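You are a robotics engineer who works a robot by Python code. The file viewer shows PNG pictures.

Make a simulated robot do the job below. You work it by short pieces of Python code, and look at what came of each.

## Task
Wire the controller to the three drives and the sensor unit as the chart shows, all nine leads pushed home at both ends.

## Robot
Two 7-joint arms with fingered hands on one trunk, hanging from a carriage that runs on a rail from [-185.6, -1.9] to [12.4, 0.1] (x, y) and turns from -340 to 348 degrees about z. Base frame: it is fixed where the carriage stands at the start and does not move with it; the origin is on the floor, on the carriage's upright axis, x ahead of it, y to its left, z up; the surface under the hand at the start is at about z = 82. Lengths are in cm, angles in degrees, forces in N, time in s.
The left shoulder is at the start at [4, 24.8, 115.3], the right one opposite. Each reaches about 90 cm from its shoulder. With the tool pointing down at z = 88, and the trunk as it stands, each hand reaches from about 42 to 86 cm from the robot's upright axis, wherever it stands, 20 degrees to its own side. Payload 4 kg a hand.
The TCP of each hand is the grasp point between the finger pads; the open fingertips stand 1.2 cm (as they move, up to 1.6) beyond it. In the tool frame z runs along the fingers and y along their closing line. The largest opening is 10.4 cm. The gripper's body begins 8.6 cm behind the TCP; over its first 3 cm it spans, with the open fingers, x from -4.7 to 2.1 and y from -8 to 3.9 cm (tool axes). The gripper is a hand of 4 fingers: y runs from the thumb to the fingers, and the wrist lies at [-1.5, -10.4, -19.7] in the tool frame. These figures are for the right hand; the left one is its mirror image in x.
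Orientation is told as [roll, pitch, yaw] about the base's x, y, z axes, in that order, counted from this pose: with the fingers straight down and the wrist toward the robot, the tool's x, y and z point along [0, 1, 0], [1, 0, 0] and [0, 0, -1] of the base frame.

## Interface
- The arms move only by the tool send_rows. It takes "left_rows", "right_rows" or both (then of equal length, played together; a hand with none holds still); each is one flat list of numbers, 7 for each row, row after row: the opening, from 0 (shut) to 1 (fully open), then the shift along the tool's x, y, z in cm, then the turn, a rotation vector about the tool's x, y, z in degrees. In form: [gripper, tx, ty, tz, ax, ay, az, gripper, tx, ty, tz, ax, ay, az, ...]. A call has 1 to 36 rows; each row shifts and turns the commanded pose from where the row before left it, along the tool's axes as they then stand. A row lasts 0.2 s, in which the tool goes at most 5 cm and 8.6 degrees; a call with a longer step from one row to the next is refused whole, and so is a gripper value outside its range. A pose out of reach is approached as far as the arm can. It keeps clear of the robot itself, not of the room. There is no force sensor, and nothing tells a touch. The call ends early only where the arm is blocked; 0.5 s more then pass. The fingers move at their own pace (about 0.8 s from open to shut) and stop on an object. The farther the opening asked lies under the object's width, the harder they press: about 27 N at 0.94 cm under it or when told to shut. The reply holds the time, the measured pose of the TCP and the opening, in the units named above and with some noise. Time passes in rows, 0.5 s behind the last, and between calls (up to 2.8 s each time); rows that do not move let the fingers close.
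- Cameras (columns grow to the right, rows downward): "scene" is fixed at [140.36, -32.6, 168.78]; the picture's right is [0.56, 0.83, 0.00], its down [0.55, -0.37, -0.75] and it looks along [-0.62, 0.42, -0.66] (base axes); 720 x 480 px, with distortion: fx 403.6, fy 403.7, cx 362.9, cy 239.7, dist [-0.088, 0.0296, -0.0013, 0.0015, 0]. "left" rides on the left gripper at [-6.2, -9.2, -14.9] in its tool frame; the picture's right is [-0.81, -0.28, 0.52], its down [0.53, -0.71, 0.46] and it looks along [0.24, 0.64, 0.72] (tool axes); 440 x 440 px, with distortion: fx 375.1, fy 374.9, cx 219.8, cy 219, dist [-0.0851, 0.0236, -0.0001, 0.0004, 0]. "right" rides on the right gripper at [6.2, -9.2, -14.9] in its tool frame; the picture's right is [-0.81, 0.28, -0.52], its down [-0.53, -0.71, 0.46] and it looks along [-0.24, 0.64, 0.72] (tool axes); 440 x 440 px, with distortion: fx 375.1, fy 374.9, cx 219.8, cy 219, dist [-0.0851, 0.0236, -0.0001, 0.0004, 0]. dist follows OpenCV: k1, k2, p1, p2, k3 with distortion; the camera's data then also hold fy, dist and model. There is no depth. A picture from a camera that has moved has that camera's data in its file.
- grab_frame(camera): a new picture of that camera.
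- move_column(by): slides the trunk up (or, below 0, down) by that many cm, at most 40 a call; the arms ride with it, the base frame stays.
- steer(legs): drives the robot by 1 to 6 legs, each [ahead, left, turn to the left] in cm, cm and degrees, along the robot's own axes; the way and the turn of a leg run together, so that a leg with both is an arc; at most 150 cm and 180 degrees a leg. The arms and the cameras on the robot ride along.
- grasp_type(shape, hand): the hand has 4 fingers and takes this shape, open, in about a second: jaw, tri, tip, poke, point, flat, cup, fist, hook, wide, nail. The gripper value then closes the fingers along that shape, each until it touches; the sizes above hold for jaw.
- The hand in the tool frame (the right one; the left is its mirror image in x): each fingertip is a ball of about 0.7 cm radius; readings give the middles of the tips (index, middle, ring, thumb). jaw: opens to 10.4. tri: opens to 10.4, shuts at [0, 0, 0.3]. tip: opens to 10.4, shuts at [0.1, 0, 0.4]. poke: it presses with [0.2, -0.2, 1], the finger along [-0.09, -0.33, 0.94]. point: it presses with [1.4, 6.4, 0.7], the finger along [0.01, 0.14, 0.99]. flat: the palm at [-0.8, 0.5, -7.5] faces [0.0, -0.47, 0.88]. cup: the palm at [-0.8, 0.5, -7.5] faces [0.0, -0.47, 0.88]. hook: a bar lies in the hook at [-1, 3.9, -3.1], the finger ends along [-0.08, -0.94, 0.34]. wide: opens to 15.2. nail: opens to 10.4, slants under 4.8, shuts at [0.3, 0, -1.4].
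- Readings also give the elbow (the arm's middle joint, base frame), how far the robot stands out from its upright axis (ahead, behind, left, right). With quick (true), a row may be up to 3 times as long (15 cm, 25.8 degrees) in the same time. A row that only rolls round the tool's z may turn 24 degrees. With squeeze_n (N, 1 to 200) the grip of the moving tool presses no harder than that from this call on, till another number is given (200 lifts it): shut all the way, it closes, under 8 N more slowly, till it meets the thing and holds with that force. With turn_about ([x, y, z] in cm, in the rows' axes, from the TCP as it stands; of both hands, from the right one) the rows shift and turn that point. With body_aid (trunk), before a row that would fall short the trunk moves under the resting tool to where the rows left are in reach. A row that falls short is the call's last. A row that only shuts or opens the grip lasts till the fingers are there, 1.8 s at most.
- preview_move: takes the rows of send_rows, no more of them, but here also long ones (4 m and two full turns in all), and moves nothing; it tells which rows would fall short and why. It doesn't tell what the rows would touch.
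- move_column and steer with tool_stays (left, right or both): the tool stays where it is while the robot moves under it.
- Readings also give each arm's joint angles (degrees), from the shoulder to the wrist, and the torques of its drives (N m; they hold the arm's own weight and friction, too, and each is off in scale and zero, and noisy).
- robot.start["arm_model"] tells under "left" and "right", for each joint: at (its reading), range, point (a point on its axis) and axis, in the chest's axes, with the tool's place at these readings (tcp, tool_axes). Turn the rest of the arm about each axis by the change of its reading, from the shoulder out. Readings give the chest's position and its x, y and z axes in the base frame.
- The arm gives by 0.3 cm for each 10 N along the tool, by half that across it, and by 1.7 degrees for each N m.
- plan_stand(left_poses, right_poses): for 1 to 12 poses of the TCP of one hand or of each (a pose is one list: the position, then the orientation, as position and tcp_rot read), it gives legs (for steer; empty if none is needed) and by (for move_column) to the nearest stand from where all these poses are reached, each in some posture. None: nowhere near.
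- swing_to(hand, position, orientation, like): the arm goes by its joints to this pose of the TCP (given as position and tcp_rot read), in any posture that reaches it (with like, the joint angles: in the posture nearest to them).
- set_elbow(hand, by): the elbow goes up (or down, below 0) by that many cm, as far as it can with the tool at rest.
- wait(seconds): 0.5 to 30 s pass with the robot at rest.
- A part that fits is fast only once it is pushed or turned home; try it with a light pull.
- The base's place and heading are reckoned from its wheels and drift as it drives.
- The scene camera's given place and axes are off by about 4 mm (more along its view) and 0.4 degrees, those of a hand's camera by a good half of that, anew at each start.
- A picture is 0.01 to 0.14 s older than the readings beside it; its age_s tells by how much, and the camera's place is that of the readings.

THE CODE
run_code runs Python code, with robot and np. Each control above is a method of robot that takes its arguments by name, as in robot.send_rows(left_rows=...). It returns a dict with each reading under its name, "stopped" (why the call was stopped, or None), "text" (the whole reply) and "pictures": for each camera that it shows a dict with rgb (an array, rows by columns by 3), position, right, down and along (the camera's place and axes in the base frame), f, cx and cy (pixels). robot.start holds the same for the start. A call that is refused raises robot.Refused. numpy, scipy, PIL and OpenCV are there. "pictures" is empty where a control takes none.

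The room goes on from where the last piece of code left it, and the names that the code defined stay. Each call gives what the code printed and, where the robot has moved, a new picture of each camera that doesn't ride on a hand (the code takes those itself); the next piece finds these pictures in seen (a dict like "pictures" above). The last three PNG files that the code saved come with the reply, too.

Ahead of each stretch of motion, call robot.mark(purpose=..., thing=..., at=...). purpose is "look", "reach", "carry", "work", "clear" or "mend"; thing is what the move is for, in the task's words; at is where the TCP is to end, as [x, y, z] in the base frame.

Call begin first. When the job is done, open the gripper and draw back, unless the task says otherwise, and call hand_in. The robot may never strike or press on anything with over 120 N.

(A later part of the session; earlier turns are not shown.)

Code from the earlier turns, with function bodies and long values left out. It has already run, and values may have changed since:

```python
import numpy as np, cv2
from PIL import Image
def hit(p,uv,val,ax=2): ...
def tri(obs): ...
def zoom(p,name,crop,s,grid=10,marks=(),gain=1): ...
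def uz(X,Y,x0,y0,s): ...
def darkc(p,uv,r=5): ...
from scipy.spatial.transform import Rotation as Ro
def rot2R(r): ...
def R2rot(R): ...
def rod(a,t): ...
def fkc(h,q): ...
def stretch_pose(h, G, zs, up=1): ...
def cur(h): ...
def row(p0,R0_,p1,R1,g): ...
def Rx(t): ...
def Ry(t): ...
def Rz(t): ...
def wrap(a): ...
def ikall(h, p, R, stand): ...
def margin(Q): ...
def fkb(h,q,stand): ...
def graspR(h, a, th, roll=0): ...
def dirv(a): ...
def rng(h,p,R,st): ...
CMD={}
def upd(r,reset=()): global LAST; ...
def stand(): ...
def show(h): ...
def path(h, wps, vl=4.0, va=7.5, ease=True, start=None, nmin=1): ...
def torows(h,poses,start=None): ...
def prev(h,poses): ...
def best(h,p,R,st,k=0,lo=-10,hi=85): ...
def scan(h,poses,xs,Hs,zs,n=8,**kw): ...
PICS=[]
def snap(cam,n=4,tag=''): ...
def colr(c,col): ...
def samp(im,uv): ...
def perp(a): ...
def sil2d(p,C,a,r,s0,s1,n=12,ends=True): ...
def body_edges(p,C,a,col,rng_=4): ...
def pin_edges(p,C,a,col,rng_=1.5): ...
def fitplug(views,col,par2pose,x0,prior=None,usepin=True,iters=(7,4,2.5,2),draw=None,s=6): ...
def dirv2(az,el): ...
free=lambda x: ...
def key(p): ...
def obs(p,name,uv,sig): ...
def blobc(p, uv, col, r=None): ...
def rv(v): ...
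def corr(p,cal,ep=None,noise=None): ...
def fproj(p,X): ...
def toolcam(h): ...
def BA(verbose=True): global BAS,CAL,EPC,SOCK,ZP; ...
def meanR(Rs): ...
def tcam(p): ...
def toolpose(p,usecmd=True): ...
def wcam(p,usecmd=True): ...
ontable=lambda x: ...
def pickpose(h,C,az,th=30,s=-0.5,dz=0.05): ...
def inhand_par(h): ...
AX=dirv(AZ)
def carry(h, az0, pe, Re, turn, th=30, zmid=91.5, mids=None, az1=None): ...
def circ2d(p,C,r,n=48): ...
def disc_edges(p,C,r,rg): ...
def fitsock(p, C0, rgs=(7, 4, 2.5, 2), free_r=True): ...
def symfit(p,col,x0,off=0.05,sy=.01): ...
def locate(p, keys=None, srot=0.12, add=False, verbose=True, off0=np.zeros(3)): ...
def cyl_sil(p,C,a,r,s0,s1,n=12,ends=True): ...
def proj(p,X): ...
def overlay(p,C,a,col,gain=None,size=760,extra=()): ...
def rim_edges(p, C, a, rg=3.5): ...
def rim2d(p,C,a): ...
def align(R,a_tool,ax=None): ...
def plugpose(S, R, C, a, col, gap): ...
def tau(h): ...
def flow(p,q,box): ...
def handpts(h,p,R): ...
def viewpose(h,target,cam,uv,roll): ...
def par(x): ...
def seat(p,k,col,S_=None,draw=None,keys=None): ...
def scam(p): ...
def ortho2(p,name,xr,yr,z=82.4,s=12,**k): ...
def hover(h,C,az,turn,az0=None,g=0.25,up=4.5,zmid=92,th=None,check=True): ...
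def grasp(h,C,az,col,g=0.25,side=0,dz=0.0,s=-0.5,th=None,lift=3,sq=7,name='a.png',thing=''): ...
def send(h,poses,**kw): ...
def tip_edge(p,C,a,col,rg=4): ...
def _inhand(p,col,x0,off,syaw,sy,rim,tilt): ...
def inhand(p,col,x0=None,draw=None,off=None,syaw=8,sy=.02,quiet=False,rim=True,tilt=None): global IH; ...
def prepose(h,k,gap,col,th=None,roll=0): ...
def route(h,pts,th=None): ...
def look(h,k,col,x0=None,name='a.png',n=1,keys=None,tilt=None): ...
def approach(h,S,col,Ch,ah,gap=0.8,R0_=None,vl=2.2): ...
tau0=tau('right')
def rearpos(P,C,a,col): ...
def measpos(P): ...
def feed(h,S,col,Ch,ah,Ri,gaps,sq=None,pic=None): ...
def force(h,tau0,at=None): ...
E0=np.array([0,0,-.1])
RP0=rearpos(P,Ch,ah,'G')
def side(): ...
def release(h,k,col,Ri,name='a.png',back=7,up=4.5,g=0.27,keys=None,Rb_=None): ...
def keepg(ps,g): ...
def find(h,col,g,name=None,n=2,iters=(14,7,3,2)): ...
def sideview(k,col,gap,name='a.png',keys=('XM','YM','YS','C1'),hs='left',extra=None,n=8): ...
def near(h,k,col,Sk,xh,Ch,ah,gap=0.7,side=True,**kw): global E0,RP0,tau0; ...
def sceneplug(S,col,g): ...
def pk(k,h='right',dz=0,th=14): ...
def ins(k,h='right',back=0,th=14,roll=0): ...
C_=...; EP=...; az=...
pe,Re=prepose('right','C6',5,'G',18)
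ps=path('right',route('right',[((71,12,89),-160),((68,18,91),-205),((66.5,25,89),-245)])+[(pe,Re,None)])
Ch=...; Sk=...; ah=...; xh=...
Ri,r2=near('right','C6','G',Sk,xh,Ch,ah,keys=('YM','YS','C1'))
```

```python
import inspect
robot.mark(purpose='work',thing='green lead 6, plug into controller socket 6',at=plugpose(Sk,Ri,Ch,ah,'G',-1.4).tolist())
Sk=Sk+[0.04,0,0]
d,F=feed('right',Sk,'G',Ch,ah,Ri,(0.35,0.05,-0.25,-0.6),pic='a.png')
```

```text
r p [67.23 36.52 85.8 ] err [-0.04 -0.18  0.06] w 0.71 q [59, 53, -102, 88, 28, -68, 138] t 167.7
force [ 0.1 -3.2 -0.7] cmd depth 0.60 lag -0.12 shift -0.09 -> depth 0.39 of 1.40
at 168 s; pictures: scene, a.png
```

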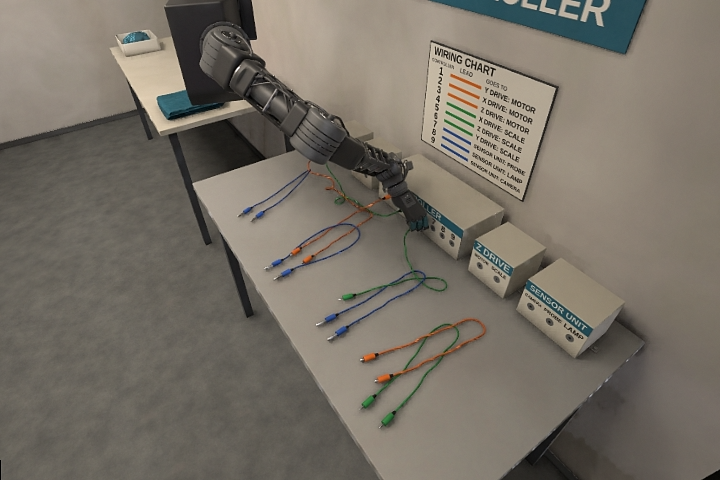

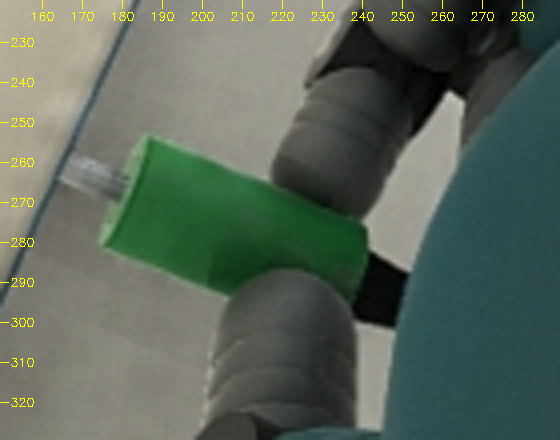

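```python
d,F=feed('right',Sk+[0,0,.2],'G',Ch,ah,Ri,(-1.5,-2.4,-3.15),sq=200,pic='a.png')
```

```text
r p [67.31 37.68 85.63] err [ 0.06 -1.57 -0.31] w 0.48 q [59, 51, -100, 85, 30, -69, 137] t 168.8
force [ -4.4 -24.1   3. ] cmd depth 3.15 lag -1.51 shift -0.88 -> depth 0.76 of 1.40
at 169 s; pictures: scene, a.png
```

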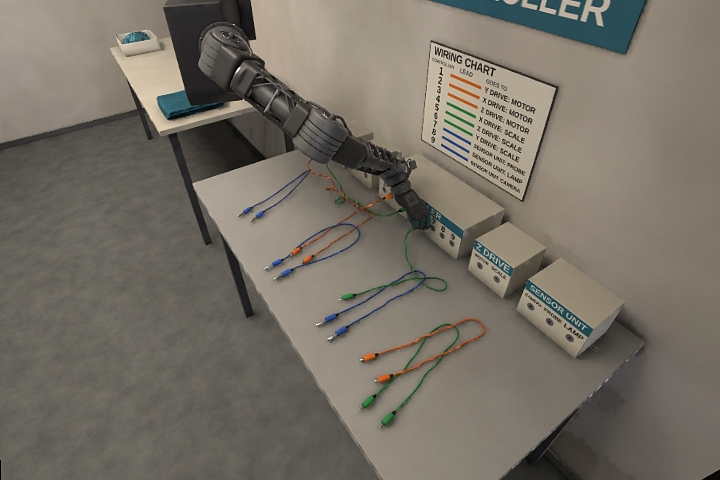

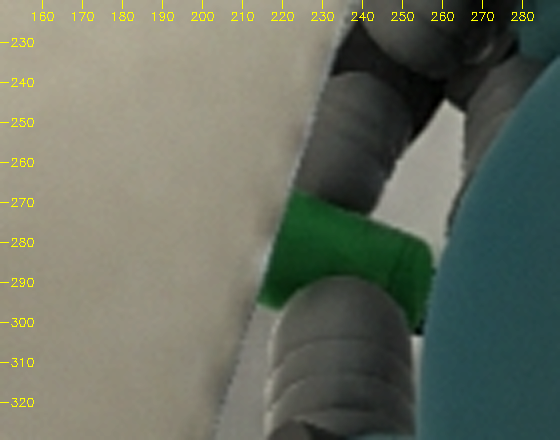

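```python
d,F=feed('right',Sk+[0,0,.1],'G',Ch,ah,Ri,(-2.4,-1.7),pic='a.png')
```

```text
r p [67.29 37.4  85.67] err [ 0.03 -0.4  -0.17] w 0.38 q [59, 52, -100, 86, 28, -69, 137] t 169.4
force [-1.  -7.6  0.3] cmd depth 1.70 lag -0.27 shift -0.73 -> depth 0.70 of 1.40
at 169 s; pictures: scene, a.png
```

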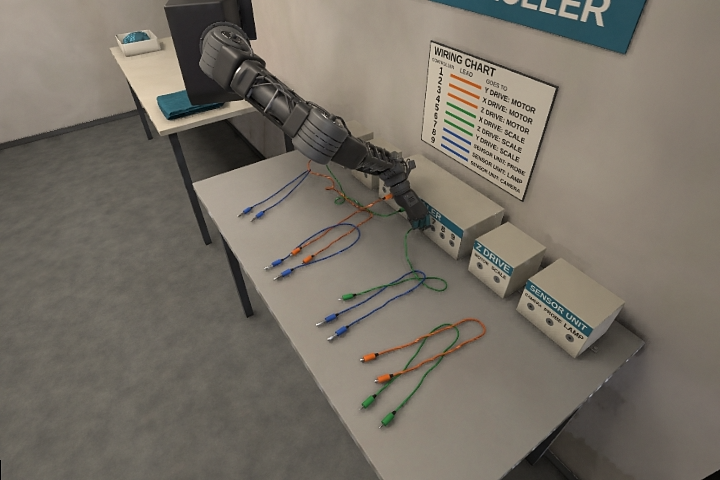

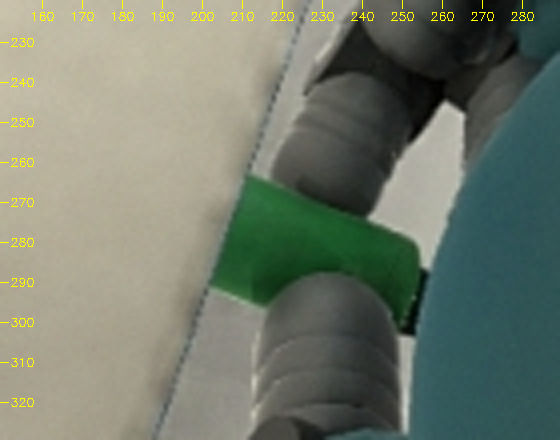

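```python
P=snap('right',3,'C6 check');S2=snap('scene',10,'C6 check')
Image.fromarray(cv2.resize(P['rgb'],(880,880),interpolation=cv2.INTER_CUBIC)).save('a.png')
L=sideview('C6','G',-1.4,name='b.png',keys=('XM','YM','YS','C1'))
sc=scam(S2);c=proj(sc,SOCK['C6']).round().astype(int);zoom(S2,'c.png',(c[0]-35,c[1]-25,c[0]+35,c[1]+25),12,gain=1.6,marks=proj(sc,[SOCK['C6']-g*AX for g in (0,2.8,3.8)]))
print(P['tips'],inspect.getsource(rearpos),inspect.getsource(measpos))
```

```text
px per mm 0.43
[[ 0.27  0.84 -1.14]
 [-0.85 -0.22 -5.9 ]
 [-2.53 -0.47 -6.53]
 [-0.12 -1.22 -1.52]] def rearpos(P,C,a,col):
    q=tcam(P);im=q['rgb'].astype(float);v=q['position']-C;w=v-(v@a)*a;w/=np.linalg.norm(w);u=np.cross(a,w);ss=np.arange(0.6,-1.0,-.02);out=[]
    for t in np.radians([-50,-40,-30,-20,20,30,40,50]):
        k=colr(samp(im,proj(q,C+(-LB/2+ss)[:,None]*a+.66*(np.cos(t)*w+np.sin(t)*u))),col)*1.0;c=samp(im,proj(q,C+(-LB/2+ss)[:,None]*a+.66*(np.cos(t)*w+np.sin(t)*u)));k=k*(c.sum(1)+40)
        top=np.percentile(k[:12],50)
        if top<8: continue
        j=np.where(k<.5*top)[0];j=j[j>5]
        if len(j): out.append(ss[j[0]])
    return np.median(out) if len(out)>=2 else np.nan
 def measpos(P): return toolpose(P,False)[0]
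at 169 s; pictures: a.png, b.png, c.png
```

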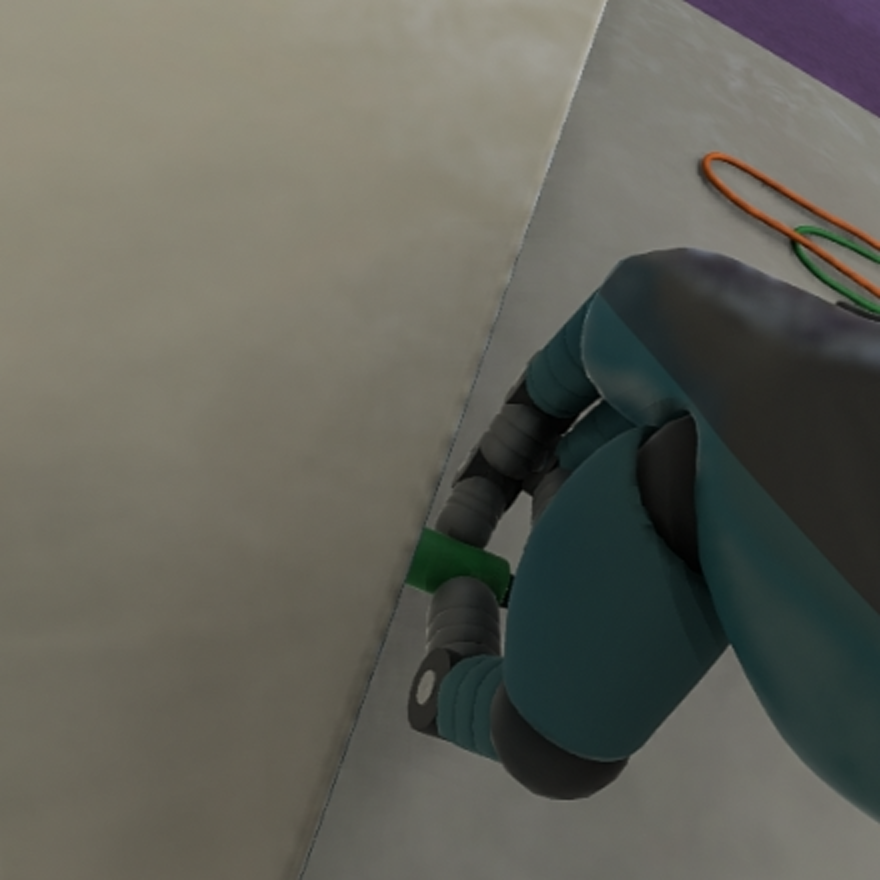

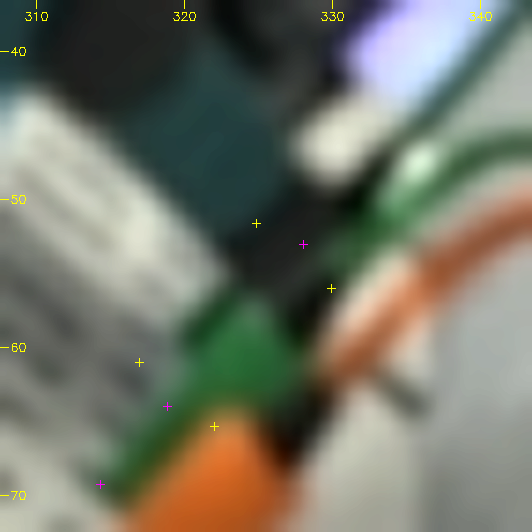

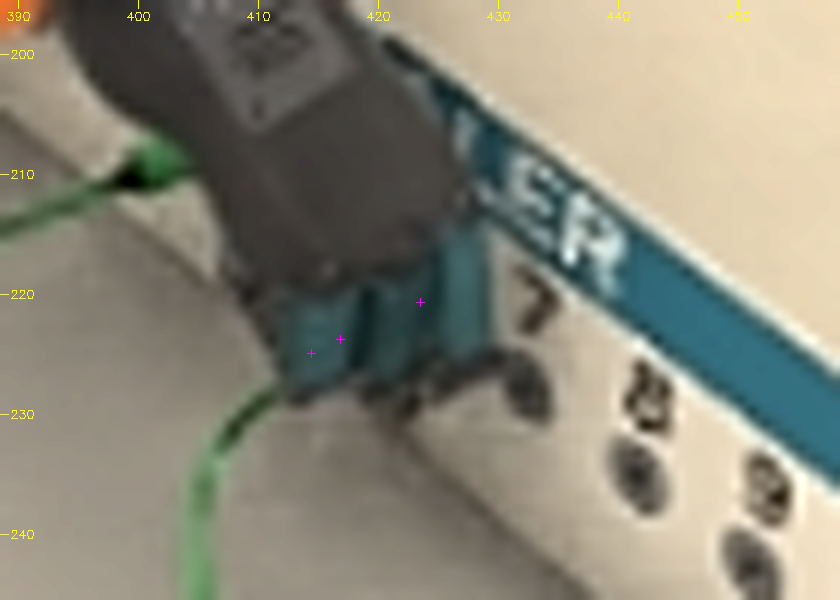

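```python
def edgefit(P):
    w=wcam(P,False);im=P['rgb'].astype(float);return w
for Q in PICS[-9:]:
    if Q['cam']!='right': continue
    w=wcam(Q,False);im=Q['rgb'].astype(float);k=im[...,0]-im[...,2]
    pts=[]
    for v in list(range(60,230,10))+list(range(340,430,10)):
        r=cv2.GaussianBlur(k,(0,0),1.5)[v];g=np.gradient(r);lo=max(5,int(230-0.35*(v-200))-70);u=lo+np.argmin(g[lo:lo+120]);pts.append((u,v))
    X=np.array([hit(w,np.array(p,float),94.3) for p in pts]);yy=X[:,1]-0.01*(X[:,0]-60)
    print(Q['tag'],'cam',w['position'],'edge y',np.median(yy),np.percentile(yy,[25,75]),'meas',measpos(Q),'cmd',Q['cmd'][0],'rear',rearpos(Q,Ch,ah,'G'),Q['tips'][[0,3]].ravel())
print(RP0,E0,Ch,ah)
w=wcam(P,False)
for uv in [(253,288),(254,283),(250,298)]: print(hit(w,np.array(uv,float),87.2))
print(SOCK['C6'])
```

```text
before C6 cam [ 57.78  32.61 101.95] edge y 31.904434092475398 [31.62 32.55] meas [66.95 31.46 85.93] cmd [67.05 31.62 85.87] rear 0.04999999999999949 [ 0.37  0.85 -1.25  0.41 -1.52 -1.48]
near C6 cam [ 57.76  38.64 101.44] edge y 37.35181745403462 [36.78 39.55] meas [67.03 35.27 85.79] cmd [67.24 35.4  85.74] rear 0.0599999999999995 [ 0.37  0.85 -1.25  0.41 -1.52 -1.48]
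feed cam [ 57.96  39.8  101.47] edge y 39.633246633957455 [39.62 39.65] meas [67.22 36.44 85.81] cmd [67.27 36.7  85.74] rear -0.030000000000000582 [ 0.29  0.88 -1.3   0.18 -1.54 -1.43]
feed cam [ 58.08  41.2  101.25] edge y 39.68374514574457 [39.15 39.71] meas [67.29 37.6  85.61] cmd [67.25 39.25 85.94] rear -0.8200000000000013 [ 0.33  0.8  -1.39 -0.3  -1.18 -1.63]
feed cam [ 57.99  40.8  101.36] edge y 39.62831554857891 [38.88 39.65] meas [67.21 37.39 85.68] cmd [67.26 37.8  85.84] rear -0.6700000000000012 [ 0.27  0.84 -1.14 -0.12 -1.22 -1.52]
C6 check cam [ 57.99  40.8  101.36] edge y 39.62010835775412 [38.88 39.65] meas [67.21 37.39 85.68] cmd [67.26 37.8  85.84] rear -0.6700000000000012 [ 0.27  0.84 -1.14 -0.12 -1.22 -1.52]
0.0599999999999995 [-0.16 -0.15  0.05] [ 1.1  -0.23 -0.94] [ 0.98 -0.01  0.18]
[67.2  36.21 87.2 ]
[67.47 36.23 87.2 ]
[66.64 36.23 87.2 ]
[66.98 39.78 86.75]
at 169 s; pictures: none, as the robot has not moved
```

```python
d,F=feed('right',Sk+[-0.15,0,.3],'G',Ch,ah,Ri,(-2.3,-2.9),pic='a.png');print(PICS[-1]['tips'][[0,3]].ravel())
```

```text
r p [67.29 37.67 85.75] err [ 0.19 -1.33 -0.29] w 0.38 q [59, 51, -100, 85, 29, -69, 136] t 170.2
force [ -0.8 -20.2  -0.8] cmd depth 2.90 lag -1.21 shift -0.86 -> depth 0.83 of 1.40
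[ 0.27  0.84 -1.14 -0.3  -1.21 -1.59]
at 170 s; pictures: scene, a.png
```

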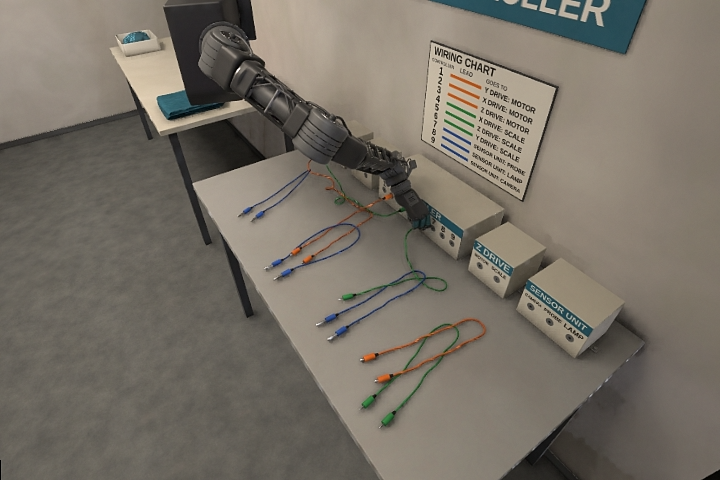

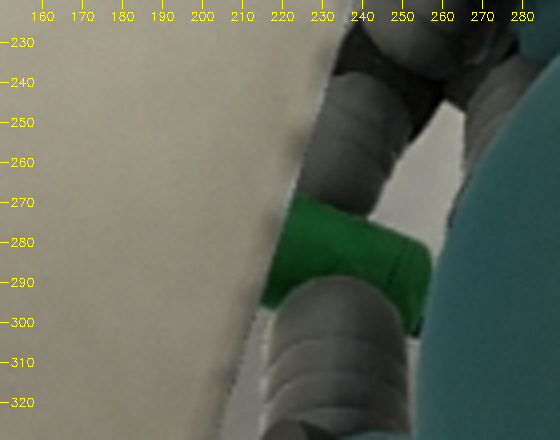

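```python
robot.mark(purpose='mend',thing='green lead 6, plug in controller socket 6',at=plugpose(Sk,Ri,Ch,ah,'G',-0.4).tolist())
d,F=feed('right',Sk+[0,0,.1],'G',Ch,ah,Ri,(-2.0,-1.2,-0.8),pic='a.png');print(PICS[-1]['tips'][[0,3]].ravel())
Pb=[Q for Q in PICS if Q['tag']=='before C6'][-1];c=proj(wcam(Pb),SOCK['C6']).round().astype(int);print(c)
zoom(Pb,'b.png',(max(0,c[0]-50),c[1]-80,max(0,c[0]-50)+110,c[1]+80),6,gain=2.0)
```

```text
r p [67.19 37.03 85.84] err [-0.08  0.13 -0.  ] w 0.32 q [59, 52, -101, 88, 28, -69, 138] t 171.3
force [-0.2  3.  -1.3] cmd depth 0.80 lag 0.22 shift -0.55 -> depth 0.47 of 1.40
[ 0.38  0.82 -1.16  0.03 -1.31 -1.52]
[ 62 219]
at 171 s; pictures: scene, a.png, b.png
```

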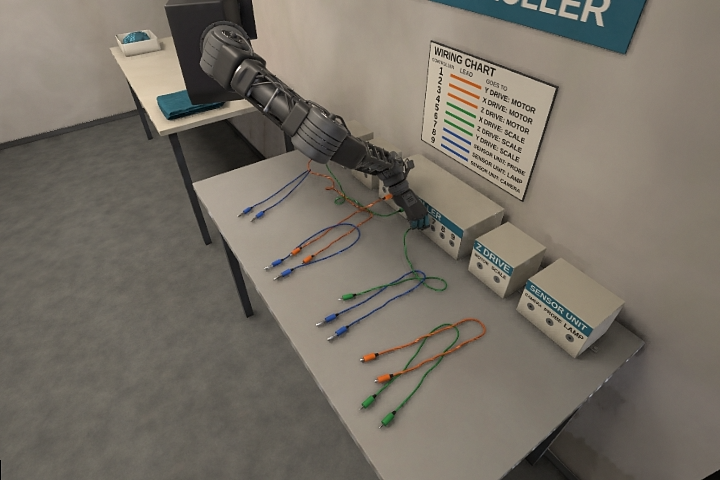

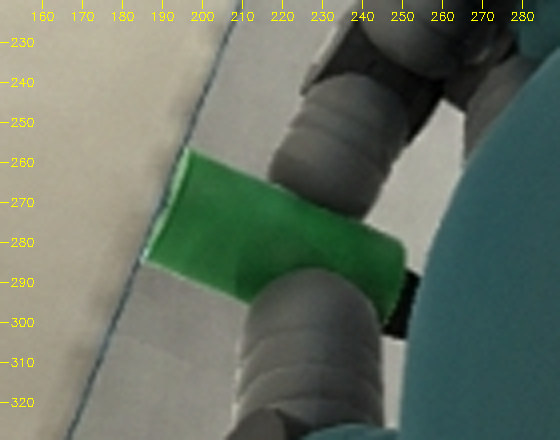

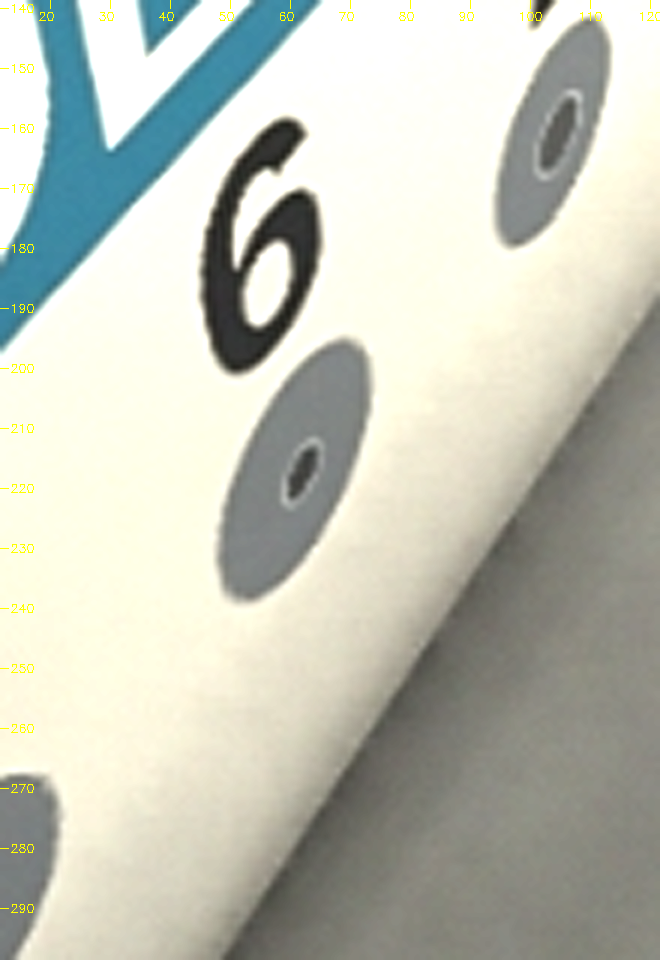

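```python
P=snap('right',3,'C6 half')
ims=[]
for Q in [q for q in PICS if q['cam']=='right' and q['tag'] in('near C6','feed','C6 half')][-7:]:
    if Q['tag']=='feed' and measpos(Q)[1]>37.2: continue
    x2,C2,a2=inhand(Q,'G',[Ch[0]-(0.55 if measpos(Q)[1]>36.8 else 0),Ch[1],Ch[2],12,0]);t,R=toolpose(Q,False);aw=R@a2
    print(Q['tag'],'C world',t+R@C2,'az %.1f el %.1f'%(np.degrees(np.arctan2(aw[1],aw[0])),np.degrees(np.arcsin(aw[2]))),'tip',t+R@(C2+a2*2.8))
    ims.append(cv2.resize(overlay(tcam(Q),*IH['app'],'G'),(640,448)))
Image.fromarray(np.vstack([np.hstack(ims[:2]),np.hstack(ims[-2:])])).save('a.png')
L=sideview('C6','G',-0.47,name='b.png',keys=('XM','YM','YS','C1'))
```

```text
inhand [ 1.08 -0.22 -0.91 10.76 -0.09 -0.52  1.39] face 3.5 sd 0.4 n 49 rim 1 tip 1 mad 0.18 alts [(np.float64(3.5), np.float64(1.2)), (np.float64(1.5), np.float64(1.52)), (np.float64(1.2), np.float64(1.64))] pin [ 3.83 -0.23 -0.39] sep 2.37 d 0.32
near C6 C world [66.8  36.16 86.88] az 90.2 el -0.2 tip [66.79 38.96 86.87]
inhand [ 0.95 -0.24 -0.86 13.24 -1.88 -0.43  1.36] face 2.7 sd 1.3 n 38 rim 0 tip 0 mad 0.17 alts [(np.float64(2.7), np.float64(1.33)), (np.float64(2.4), np.float64(1.34)), (np.float64(2.5), np.float64(1.41))] pin [ 3.68 -0.33 -0.22] sep 2.42 d 0.32
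feed C world [66.98 37.21 86.83] az 92.0 el -2.7 tip [66.88 40.01 86.7 ]
inhand [ 0.42 -0.13 -0.84 16.17  1.37 -0.4   0.96] face 0.1 sd 1.1 n 35 rim 0 tip 0 mad 0.15 alts [(np.float64(0.1), np.float64(1.04)), (np.float64(0.2), np.float64(1.05)), (np.float64(0.2), np.float64(1.07))] pin [ 3.11 -0.06 -0.06] sep 2.13 d 0.42
feed C world [67.08 37.23 86.76] az 88.6 el -5.5 tip [67.15 40.02 86.49]
inhand [ 0.42 -0.13 -0.84 16.14  1.34 -0.41  0.95] face 0.2 sd 1.1 n 34 rim 0 tip 0 mad 0.14 alts [(np.float64(0.2), np.float64(0.99)), (np.float64(0.4), np.float64(1.0)), (np.float64(0.2), np.float64(1.03))] pin [ 3.11 -0.06 -0.07] sep 2.13 d 0.42
C6 half C world [67.08 37.23 86.76] az 88.7 el -5.5 tip [67.15 40.02 86.49]
px per mm 0.43
at 171 s; pictures: a.png, b.png
```

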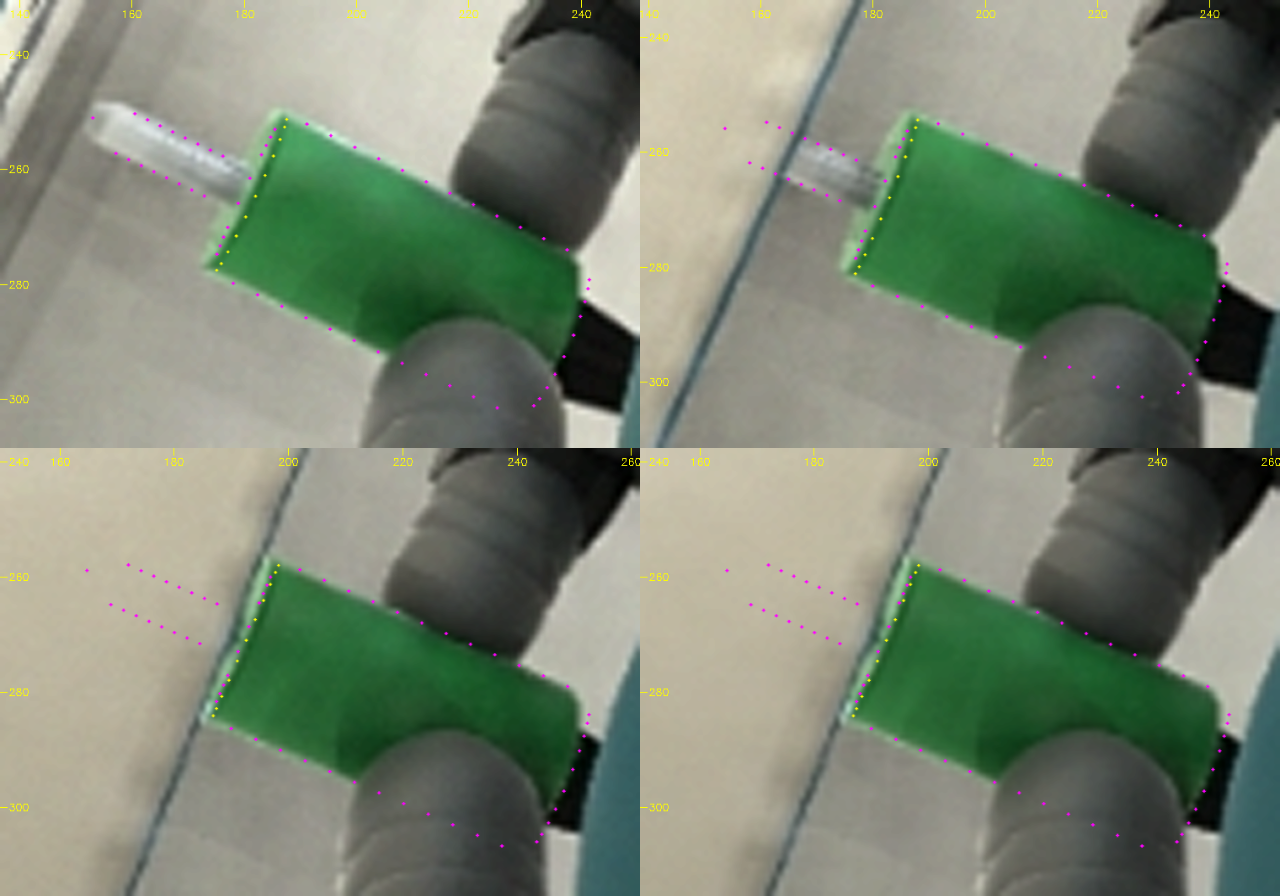

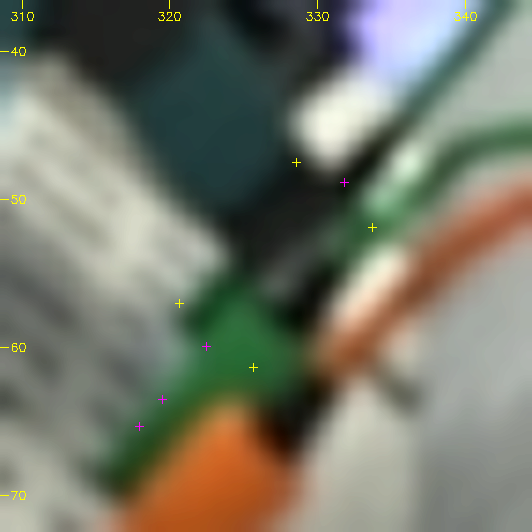

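```python
robot.mark(purpose='work',thing='green lead 6, plug into controller socket 6',at=plugpose(Sk,Ri,Ch,ah,'G',-2.0).tolist())
d,F=feed('right',Sk+[-0.22,0,.3],'G',Ch,ah,Ri,(-0.85,-1.0),pic='a.png');print(PICS[-1]['tips'][[0,3]].ravel())
Q=PICS[-1];x2,C2,a2=inhand(Q,'G',[0.5,Ch[1],Ch[2],12,0]);t,R=toolpose(Q,False);aw=R@a2
print('C world',t+R@C2,'az %.1f el %.1f'%(np.degrees(np.arctan2(aw[1],aw[0])),np.degrees(np.arcsin(aw[2]))))
d,F=feed('right',Sk+[-0.3,0,.45],'G',Ch,ah,Ri,(-1.7,-2.5,-3.2),pic='b.png');print(PICS[-1]['tips'][[0,3]].ravel())
```

```text
r p [67.11 37.02 85.97] err [ 0.06 -0.08 -0.07] w 0.33 q [59, 52, -101, 88, 28, -69, 138] t 172.1
force [ 0.7  0.8 -0.8] cmd depth 1.00 lag 0.11 shift -0.57 -> depth 0.54 of 1.40
[ 0.25  0.76 -1.15  0.03 -1.31 -1.52]
inhand [ 0.46 -0.17 -0.92 14.77 -0.64 -0.47  1.54] face 2.3 sd 0.4 n 44 rim 1 tip 0 mad 0.14 alts [(np.float64(2.3), np.float64(1.08)), (np.float64(2.5), np.float64(1.1)), (np.float64(2.8), np.float64(1.12))] pin [ 3.16 -0.2  -0.21] sep 2.07 d 0.32
C world [66.86 37.35 87.  ] az 90.5 el -4.3
r p [67.   37.8  85.84] err [ 0.05 -1.5  -0.35] w 0.32 q [59, 50, -100, 85, 30, -69, 137] t 173.0
force [  1.7 -17.2  -2.9] cmd depth 3.20 lag -1.39 shift -0.85 -> depth 0.96 of 1.40
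[ 0.29  0.95 -1.22 -0.3  -1.21 -1.53]
at 173 s; pictures: scene, a.png, b.png
```

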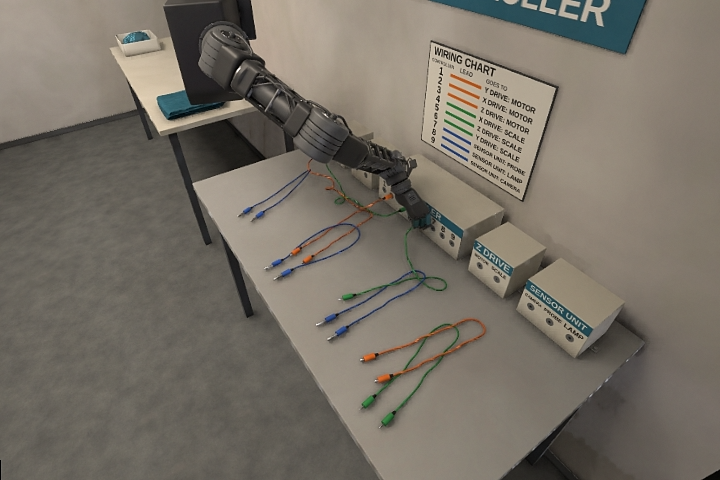

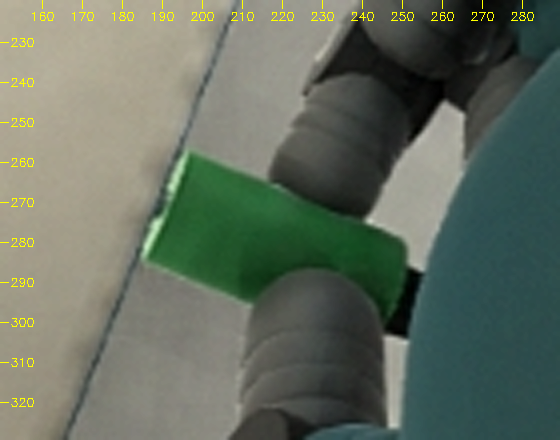

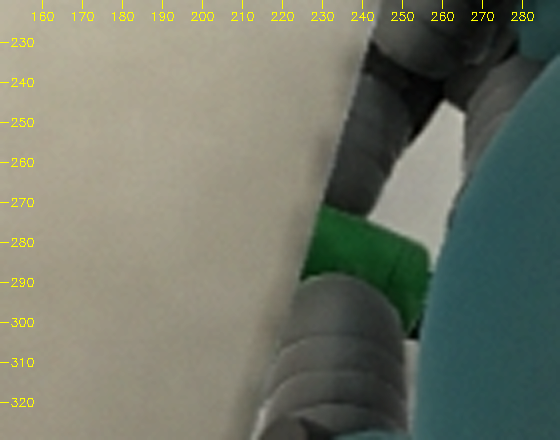

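```python
fe=[(i,q) for i,q in enumerate(PICS) if q['cam']=='right' and q['tag']=='feed']
ims=[]
for i,Q in fe:
    t,R=toolpose(Q,False);dR=Ro.from_matrix(R@Q['cmd'][1].T).as_rotvec(degrees=True)
    print(i,'cmd',Q['cmd'][0],'meas-cmd',t-Q['cmd'][0],'rot',np.round(dR,1),'tips',Q['tips'][[0,3]].ravel())
    im=zoom(Q,None,(150,220,290,330),2,grid=0,gain=1.6);cv2.putText(im,str(i),(5,20),0,.7,(255,0,0),2);ims.append(im)
while len(ims)%6: ims.append(ims[0]*0)
Image.fromarray(np.vstack([np.hstack(ims[i:i+6]) for i in range(0,len(ims),6)])).save('a.png')
```

```text
49 cmd [58.33 37.04 86.11] meas-cmd [ 0.01 -0.17 -0.27] rot [ 0.1  0.  -0. ] tips [ 0.36  1.05 -1.42  0.24 -1.36 -1.46]
50 cmd [58.28 37.84 86.26] meas-cmd [ 0.11 -0.42 -0.29] rot [-0.3  0.  -0.2] tips [ 0.23  0.98 -1.38  0.12 -1.26 -1.45]
51 cmd [58.24 38.94 86.32] meas-cmd [ 0.08 -0.76 -0.24] rot [-0.4  0.1 -0.3] tips [ 0.23  0.98 -1.38  0.1  -1.27 -1.48]
53 cmd [58.24 39.44 86.32] meas-cmd [ 0.1  -0.78 -0.3 ] rot [-0.4  0.2 -0.2] tips [ 0.23  0.98 -1.38  0.1  -1.27 -1.48]
55 cmd [58.23 39.74 86.32] meas-cmd [ 0.13 -0.99 -0.41] rot [-0.4  0.2 -0.3] tips [ 0.23  0.98 -1.38  0.1  -1.27 -1.48]
57 cmd [58.3  37.99 86.19] meas-cmd [-0.17  0.39 -0.07] rot [ 0.2 -0.   0.2] tips [ 0.31  1.14 -1.26  0.46 -1.17 -1.42]
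70 cmd [49.78 37.34 85.76] meas-cmd [-0.04 -0.37 -0.28] rot [-0.1  0.3 -0.2] tips [ 0.36  1.07 -1.33  0.2  -1.35 -1.55]
72 cmd [49.74 38.04 85.86] meas-cmd [ 0.11 -0.68 -0.37] rot [-0.2  0.3 -0.4] tips [ 0.35  1.01 -1.35  0.13 -1.33 -1.57]
73 cmd [49.71 39.04 85.92] meas-cmd [-0.02 -0.86 -0.4 ] rot [-0.2  0.2 -0.3] tips [ 0.35  1.01 -1.35  0.06 -1.18 -1.61]
75 cmd [49.68 39.74 86.02] meas-cmd [ 0.15 -1.29 -0.42] rot [-0.5  0.2 -0.4] tips [ 0.4   0.9  -1.39  0.09 -1.25 -1.59]
77 cmd [49.74 37.89 85.86] meas-cmd [-0.12  0.28 -0.14] rot [0.  0.2 0.1] tips [ 0.4   0.9  -1.39  0.54 -1.35 -1.47]
85 cmd [ 9.07 36.73 85.76] meas-cmd [ 0.01 -0.35 -0.22] rot [-0.3 -0.  -0.1] tips [ 0.36  0.83 -1.29  0.34 -1.46 -1.57]
86 cmd [ 9.05 38.63 85.96] meas-cmd [-0.06 -1.19 -0.3 ] rot [-0.7 -0.1 -0.2] tips [ 0.32  0.96 -1.32 -0.01 -1.33 -1.53]
88 cmd [ 9.07 36.73 85.81] meas-cmd [-0.04  0.41 -0.06] rot [ 0.1  0.  -0.1] tips [ 0.43  0.77 -1.24  0.22 -1.36 -1.51]
96 cmd [67.27 36.7  85.74] meas-cmd [-0.05 -0.27  0.07] rot [ 0.1 -0.1  0.2] tips [ 0.29  0.88 -1.3   0.18 -1.54 -1.43]
97 cmd [67.25 39.25 85.94] meas-cmd [ 0.04 -1.65 -0.33] rot [-0.4 -0.1 -0.3] tips [ 0.33  0.8  -1.39 -0.3  -1.18 -1.63]
98 cmd [67.26 37.8  85.84] meas-cmd [-0.05 -0.41 -0.16] rot [ 0.2 -0.  -0.1] tips [ 0.27  0.84 -1.14 -0.12 -1.22 -1.52]
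102 cmd [67.1  39.   86.04] meas-cmd [ 0.14 -1.36 -0.31] rot [-0.4 -0.1 -0.4] tips [ 0.27  0.84 -1.14 -0.3  -1.21 -1.59]
103 cmd [67.27 36.9  85.84] meas-cmd [-0.06  0.07  0.01] rot [0.2 0.1 0.1] tips [ 0.38  0.82 -1.16  0.03 -1.31 -1.52]
106 cmd [67.05 37.1  86.04] meas-cmd [-0.03 -0.04 -0.03] rot [ 0.1  0.  -0. ] tips [ 0.25  0.76 -1.15  0.03 -1.31 -1.52]
107 cmd [66.95 39.3  86.19] meas-cmd [ 0.05 -1.53 -0.41] rot [-0.5 -0.  -0.5] tips [ 0.29  0.95 -1.22 -0.3  -1.21 -1.53]
at 173 s; pictures: a.png
```

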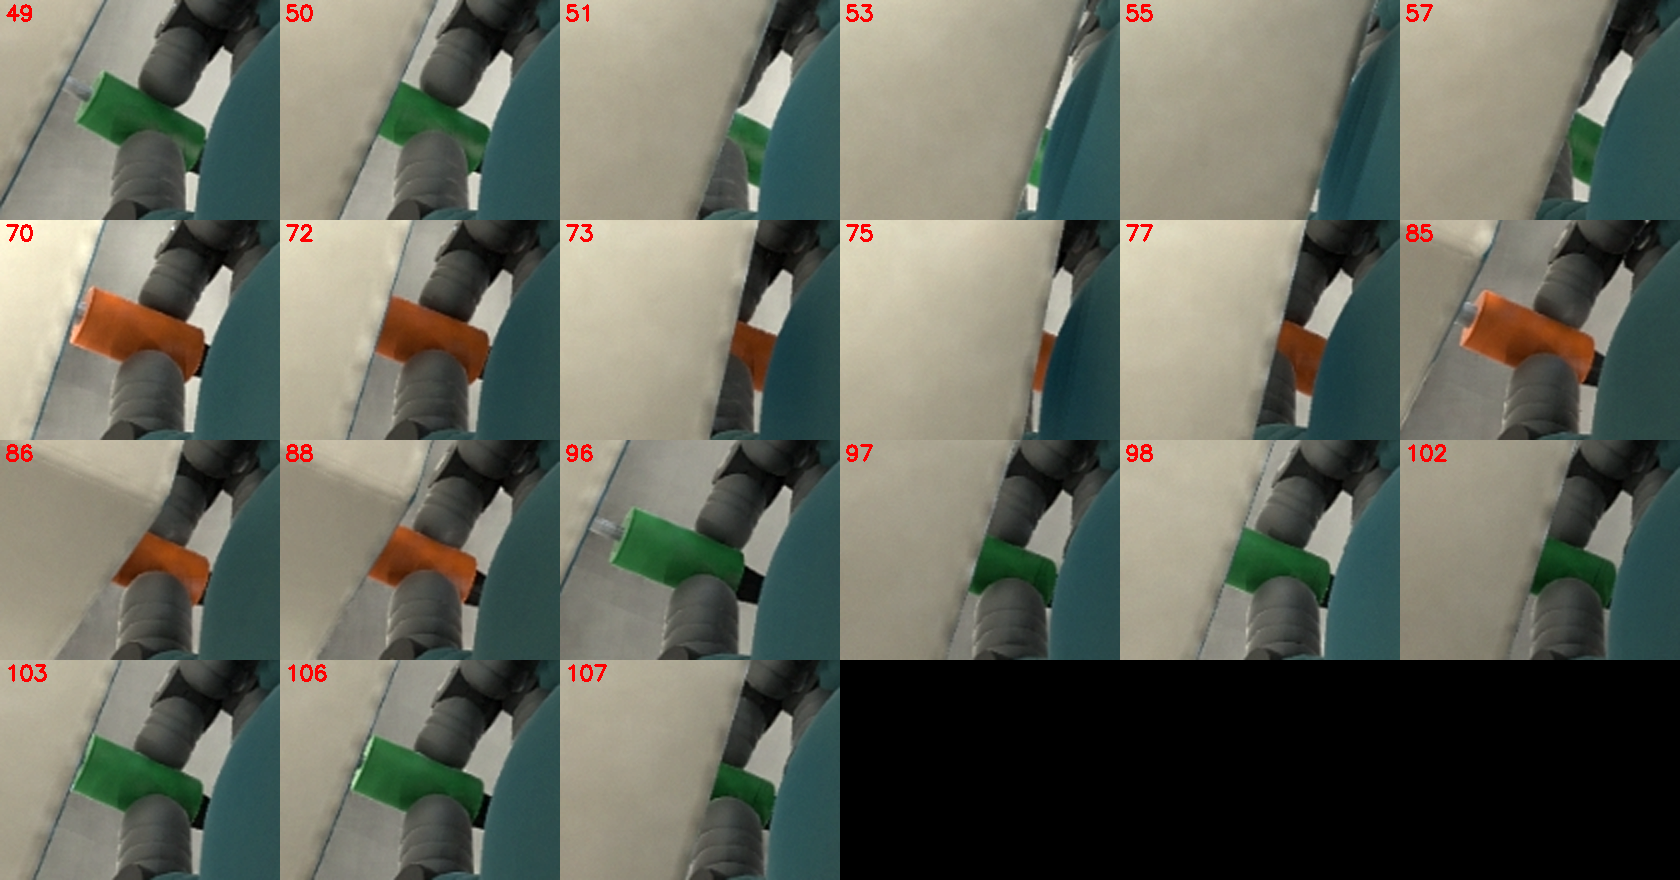

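```python
S0=Sk+[-0.2,0,.35]
seq=[((0.2,0,0),-3.3),((0,0,-0.2),-3.4),((-0.2,0,0),-3.5),((0,0,0.2),-3.6),((0,0,0),-3.7)]
send('right',[(plugpose(S0+np.array(o),Ri,Ch,ah,'G',g),Ri,0) for o,g in seq])
F=force('right',tau0);P=snap('right',1,'feed');lag=(measpos(P)-CMD['right'][0]-E0)@AX;sh=rearpos(P,Ch-0.8*ah,ah,'G')-0.8-RP0
print(lag,sh,3.7+lag+sh,P['tips'][[0,3]].ravel());zoom(P,'a.png',(150,220,290,330),4,gain=1.6)
```

```text
OFF [ 0.17 -1.87 -0.32] [-0.41 -0.15 -0.58]
right p [67.21 37.93 85.77] rot [10.0, -0.2, -0.7] w 0.36 q [58.9, 49.8, -99.8, 84.1, 29.7, -69.4, 136.5] elbow [64.82, 6.54, 125.55] t 174.3
force [ -1.4 -24.4   3.8] 0.19730811973756585 -0.9400000000000002 2.957308119737566 [ 0.32  0.85 -1.32 -0.4  -1.24 -1.5 ]
at 174 s; pictures: scene, a.png
```

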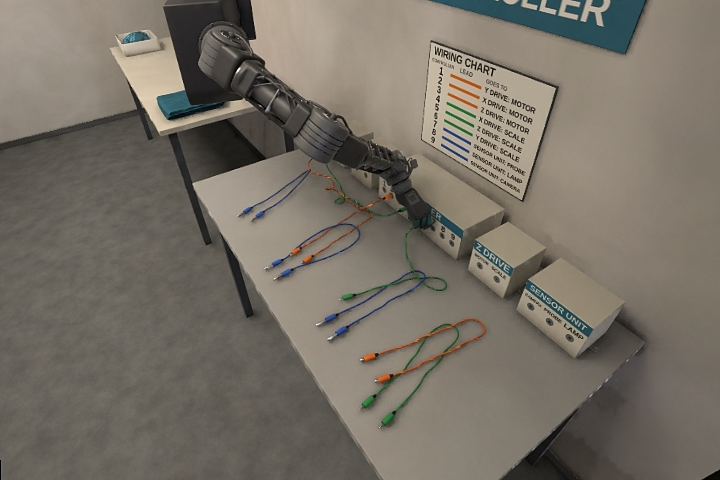

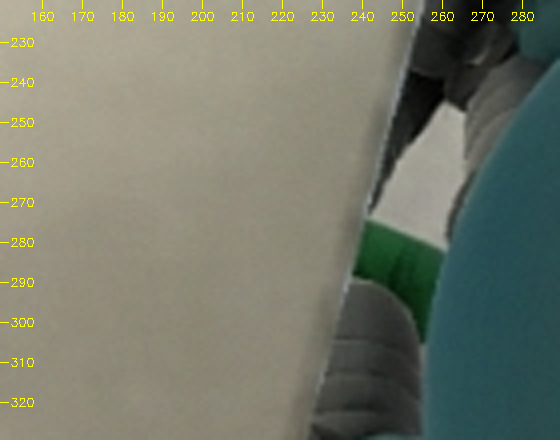

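```python
src=inspect.getsource(send).replace('np.linalg.norm(e)>1.8','np.linalg.norm(e)>3.0');exec(src)
SRC={'send':src}
CMD['right']=(plugpose(S0,Ri,Ch,ah,'G',-3.7),Ri)
send('right',[(plugpose(Sk+np.array(o),Ri,Ch,ah,'G',g),Ri,0) for o,g in [((-.25,0,.36),-2.6),((-.25,0,.36),-1.7)]])
F=force('right',tau0);P=snap('right',2,'feed');lag=(measpos(P)-CMD['right'][0]-E0)@AX;sh=rearpos(P,Ch-0.7*ah,ah,'G')-0.7-RP0
print(lag,sh,1.7+lag+sh,measpos(P),P['tips'][[0,3]].ravel());zoom(P,'a.png',(150,220,290,330),4,gain=1.6)
```

```text
r p [67.04 37.77 86.03] err [ 0.03 -0.03 -0.07] w 0.3 q [58, 52, -100, 86, 28, -69, 137] t 175.1
force [ 2.9  0.9 -4.5] 0.08620531722253888 -0.8 0.9862053172225387 [66.98 37.74 86.02] [ 0.31  0.92 -1.27 -0.09 -1.25 -1.5 ]
at 175 s; pictures: scene, a.png
```

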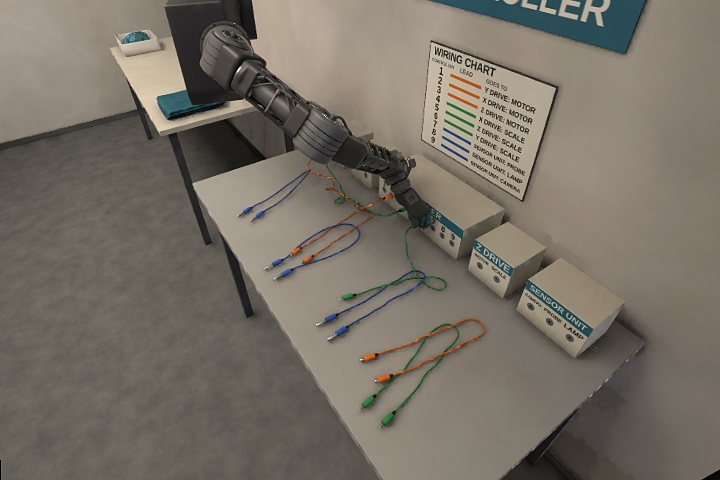

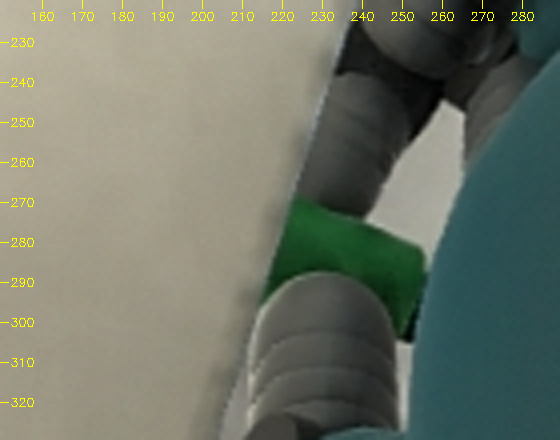

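```python
def st2(gap,slip=0.7):
    F=force('right',tau0);P=snap('right',2,'feed');lag=(measpos(P)-CMD['right'][0]-E0)@AX;sh=rearpos(P,Ch-slip*ah,ah,'G')-slip-RP0
    print('lag %.2f sh %.2f depth %.2f'%(lag,sh,-gap+lag+sh),measpos(P),P['tips'][[0,3]].ravel());zoom(P,'a.png',(150,220,290,330),4,gain=1.6)
send('right',[(plugpose(Sk+np.array(o),Ri,Ch,ah,'G',g),Ri,0) for o,g in [((-.32,0,.48),-2.3),((-.39,0,.6),-2.9),((-.45,0,.7),-3.5)]]);st2(-3.5)
```

```text
r p [66.99 38.27 85.96] err [ 0.2  -1.33 -0.48] w 0.3 q [60, 50, -101, 85, 30, -70, 137] t 176.0
force [  2.8 -15.8  -5.2] lag -1.19 sh -0.91 depth 1.40 [67.01 38.27 86.02] [ 0.31  0.92 -1.27 -0.32 -1.15 -1.52]
at 176 s; pictures: scene, a.png
```

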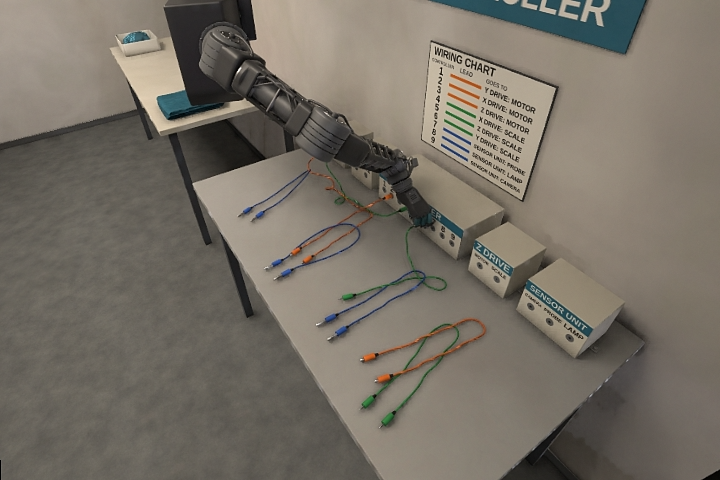

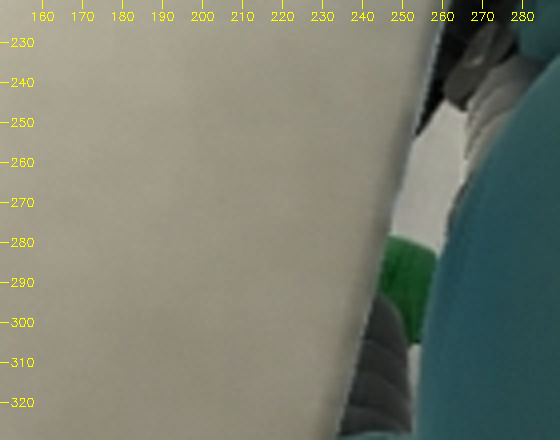

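```python
send('right',[(plugpose(Sk+np.array(o),Ri,Ch,ah,'G',g),Ri,0) for o,g in [((-.3,0,.4),-2.5),((-.15,0,.15),-1.55)]]);st2(-1.55)
```

```text
r p [66.99 38.02 85.95] err [-0.12  0.37  0.06] w 0.3 q [59, 51, -101, 86, 29, -69, 138] t 176.7
force [ 2.   4.4 -2.5] lag 0.53 sh -0.72 depth 1.36 [66.92 38.04 85.99] [ 0.31  0.92 -1.27 -0.05 -1.32 -1.55]
at 177 s; pictures: scene, a.png
```

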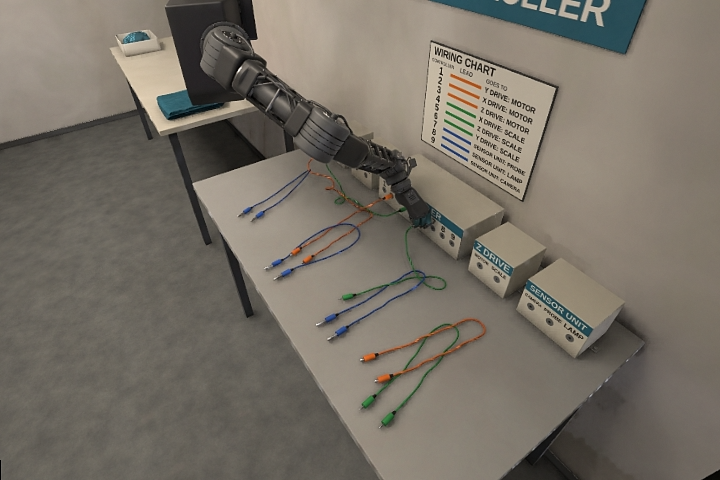

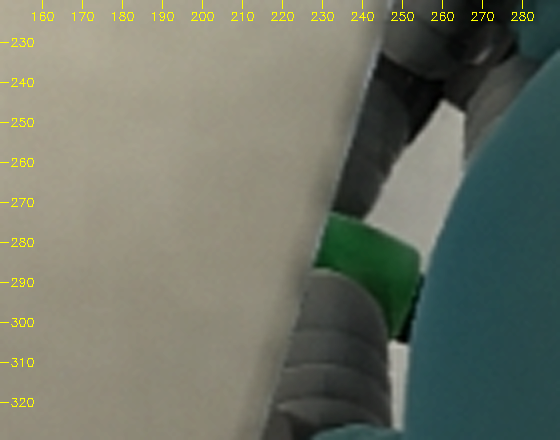

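```python
P=release('right','C6','G',Ri)
S2=snap('scene',10,'after C6');ortho2(S2,'b.png',(20,100),(-14,42),s=13)
X=sceneplug(S2,'G',[77.1,4.4])
```

```text
r p [67.12 30.85 90.42] err [ 0.01 -0.17  0.03] w 2.9 q [58, 69, -103, 108, 16, -67, 149] t 178.6
seat C6 gap -0.07 [ 4.9   8.42  0.02 -0.01] n 44 mad 0.29 mean -0.12
scene [77.09  4.24 82.56]
at 179 s; pictures: scene, a.png, b.png
```

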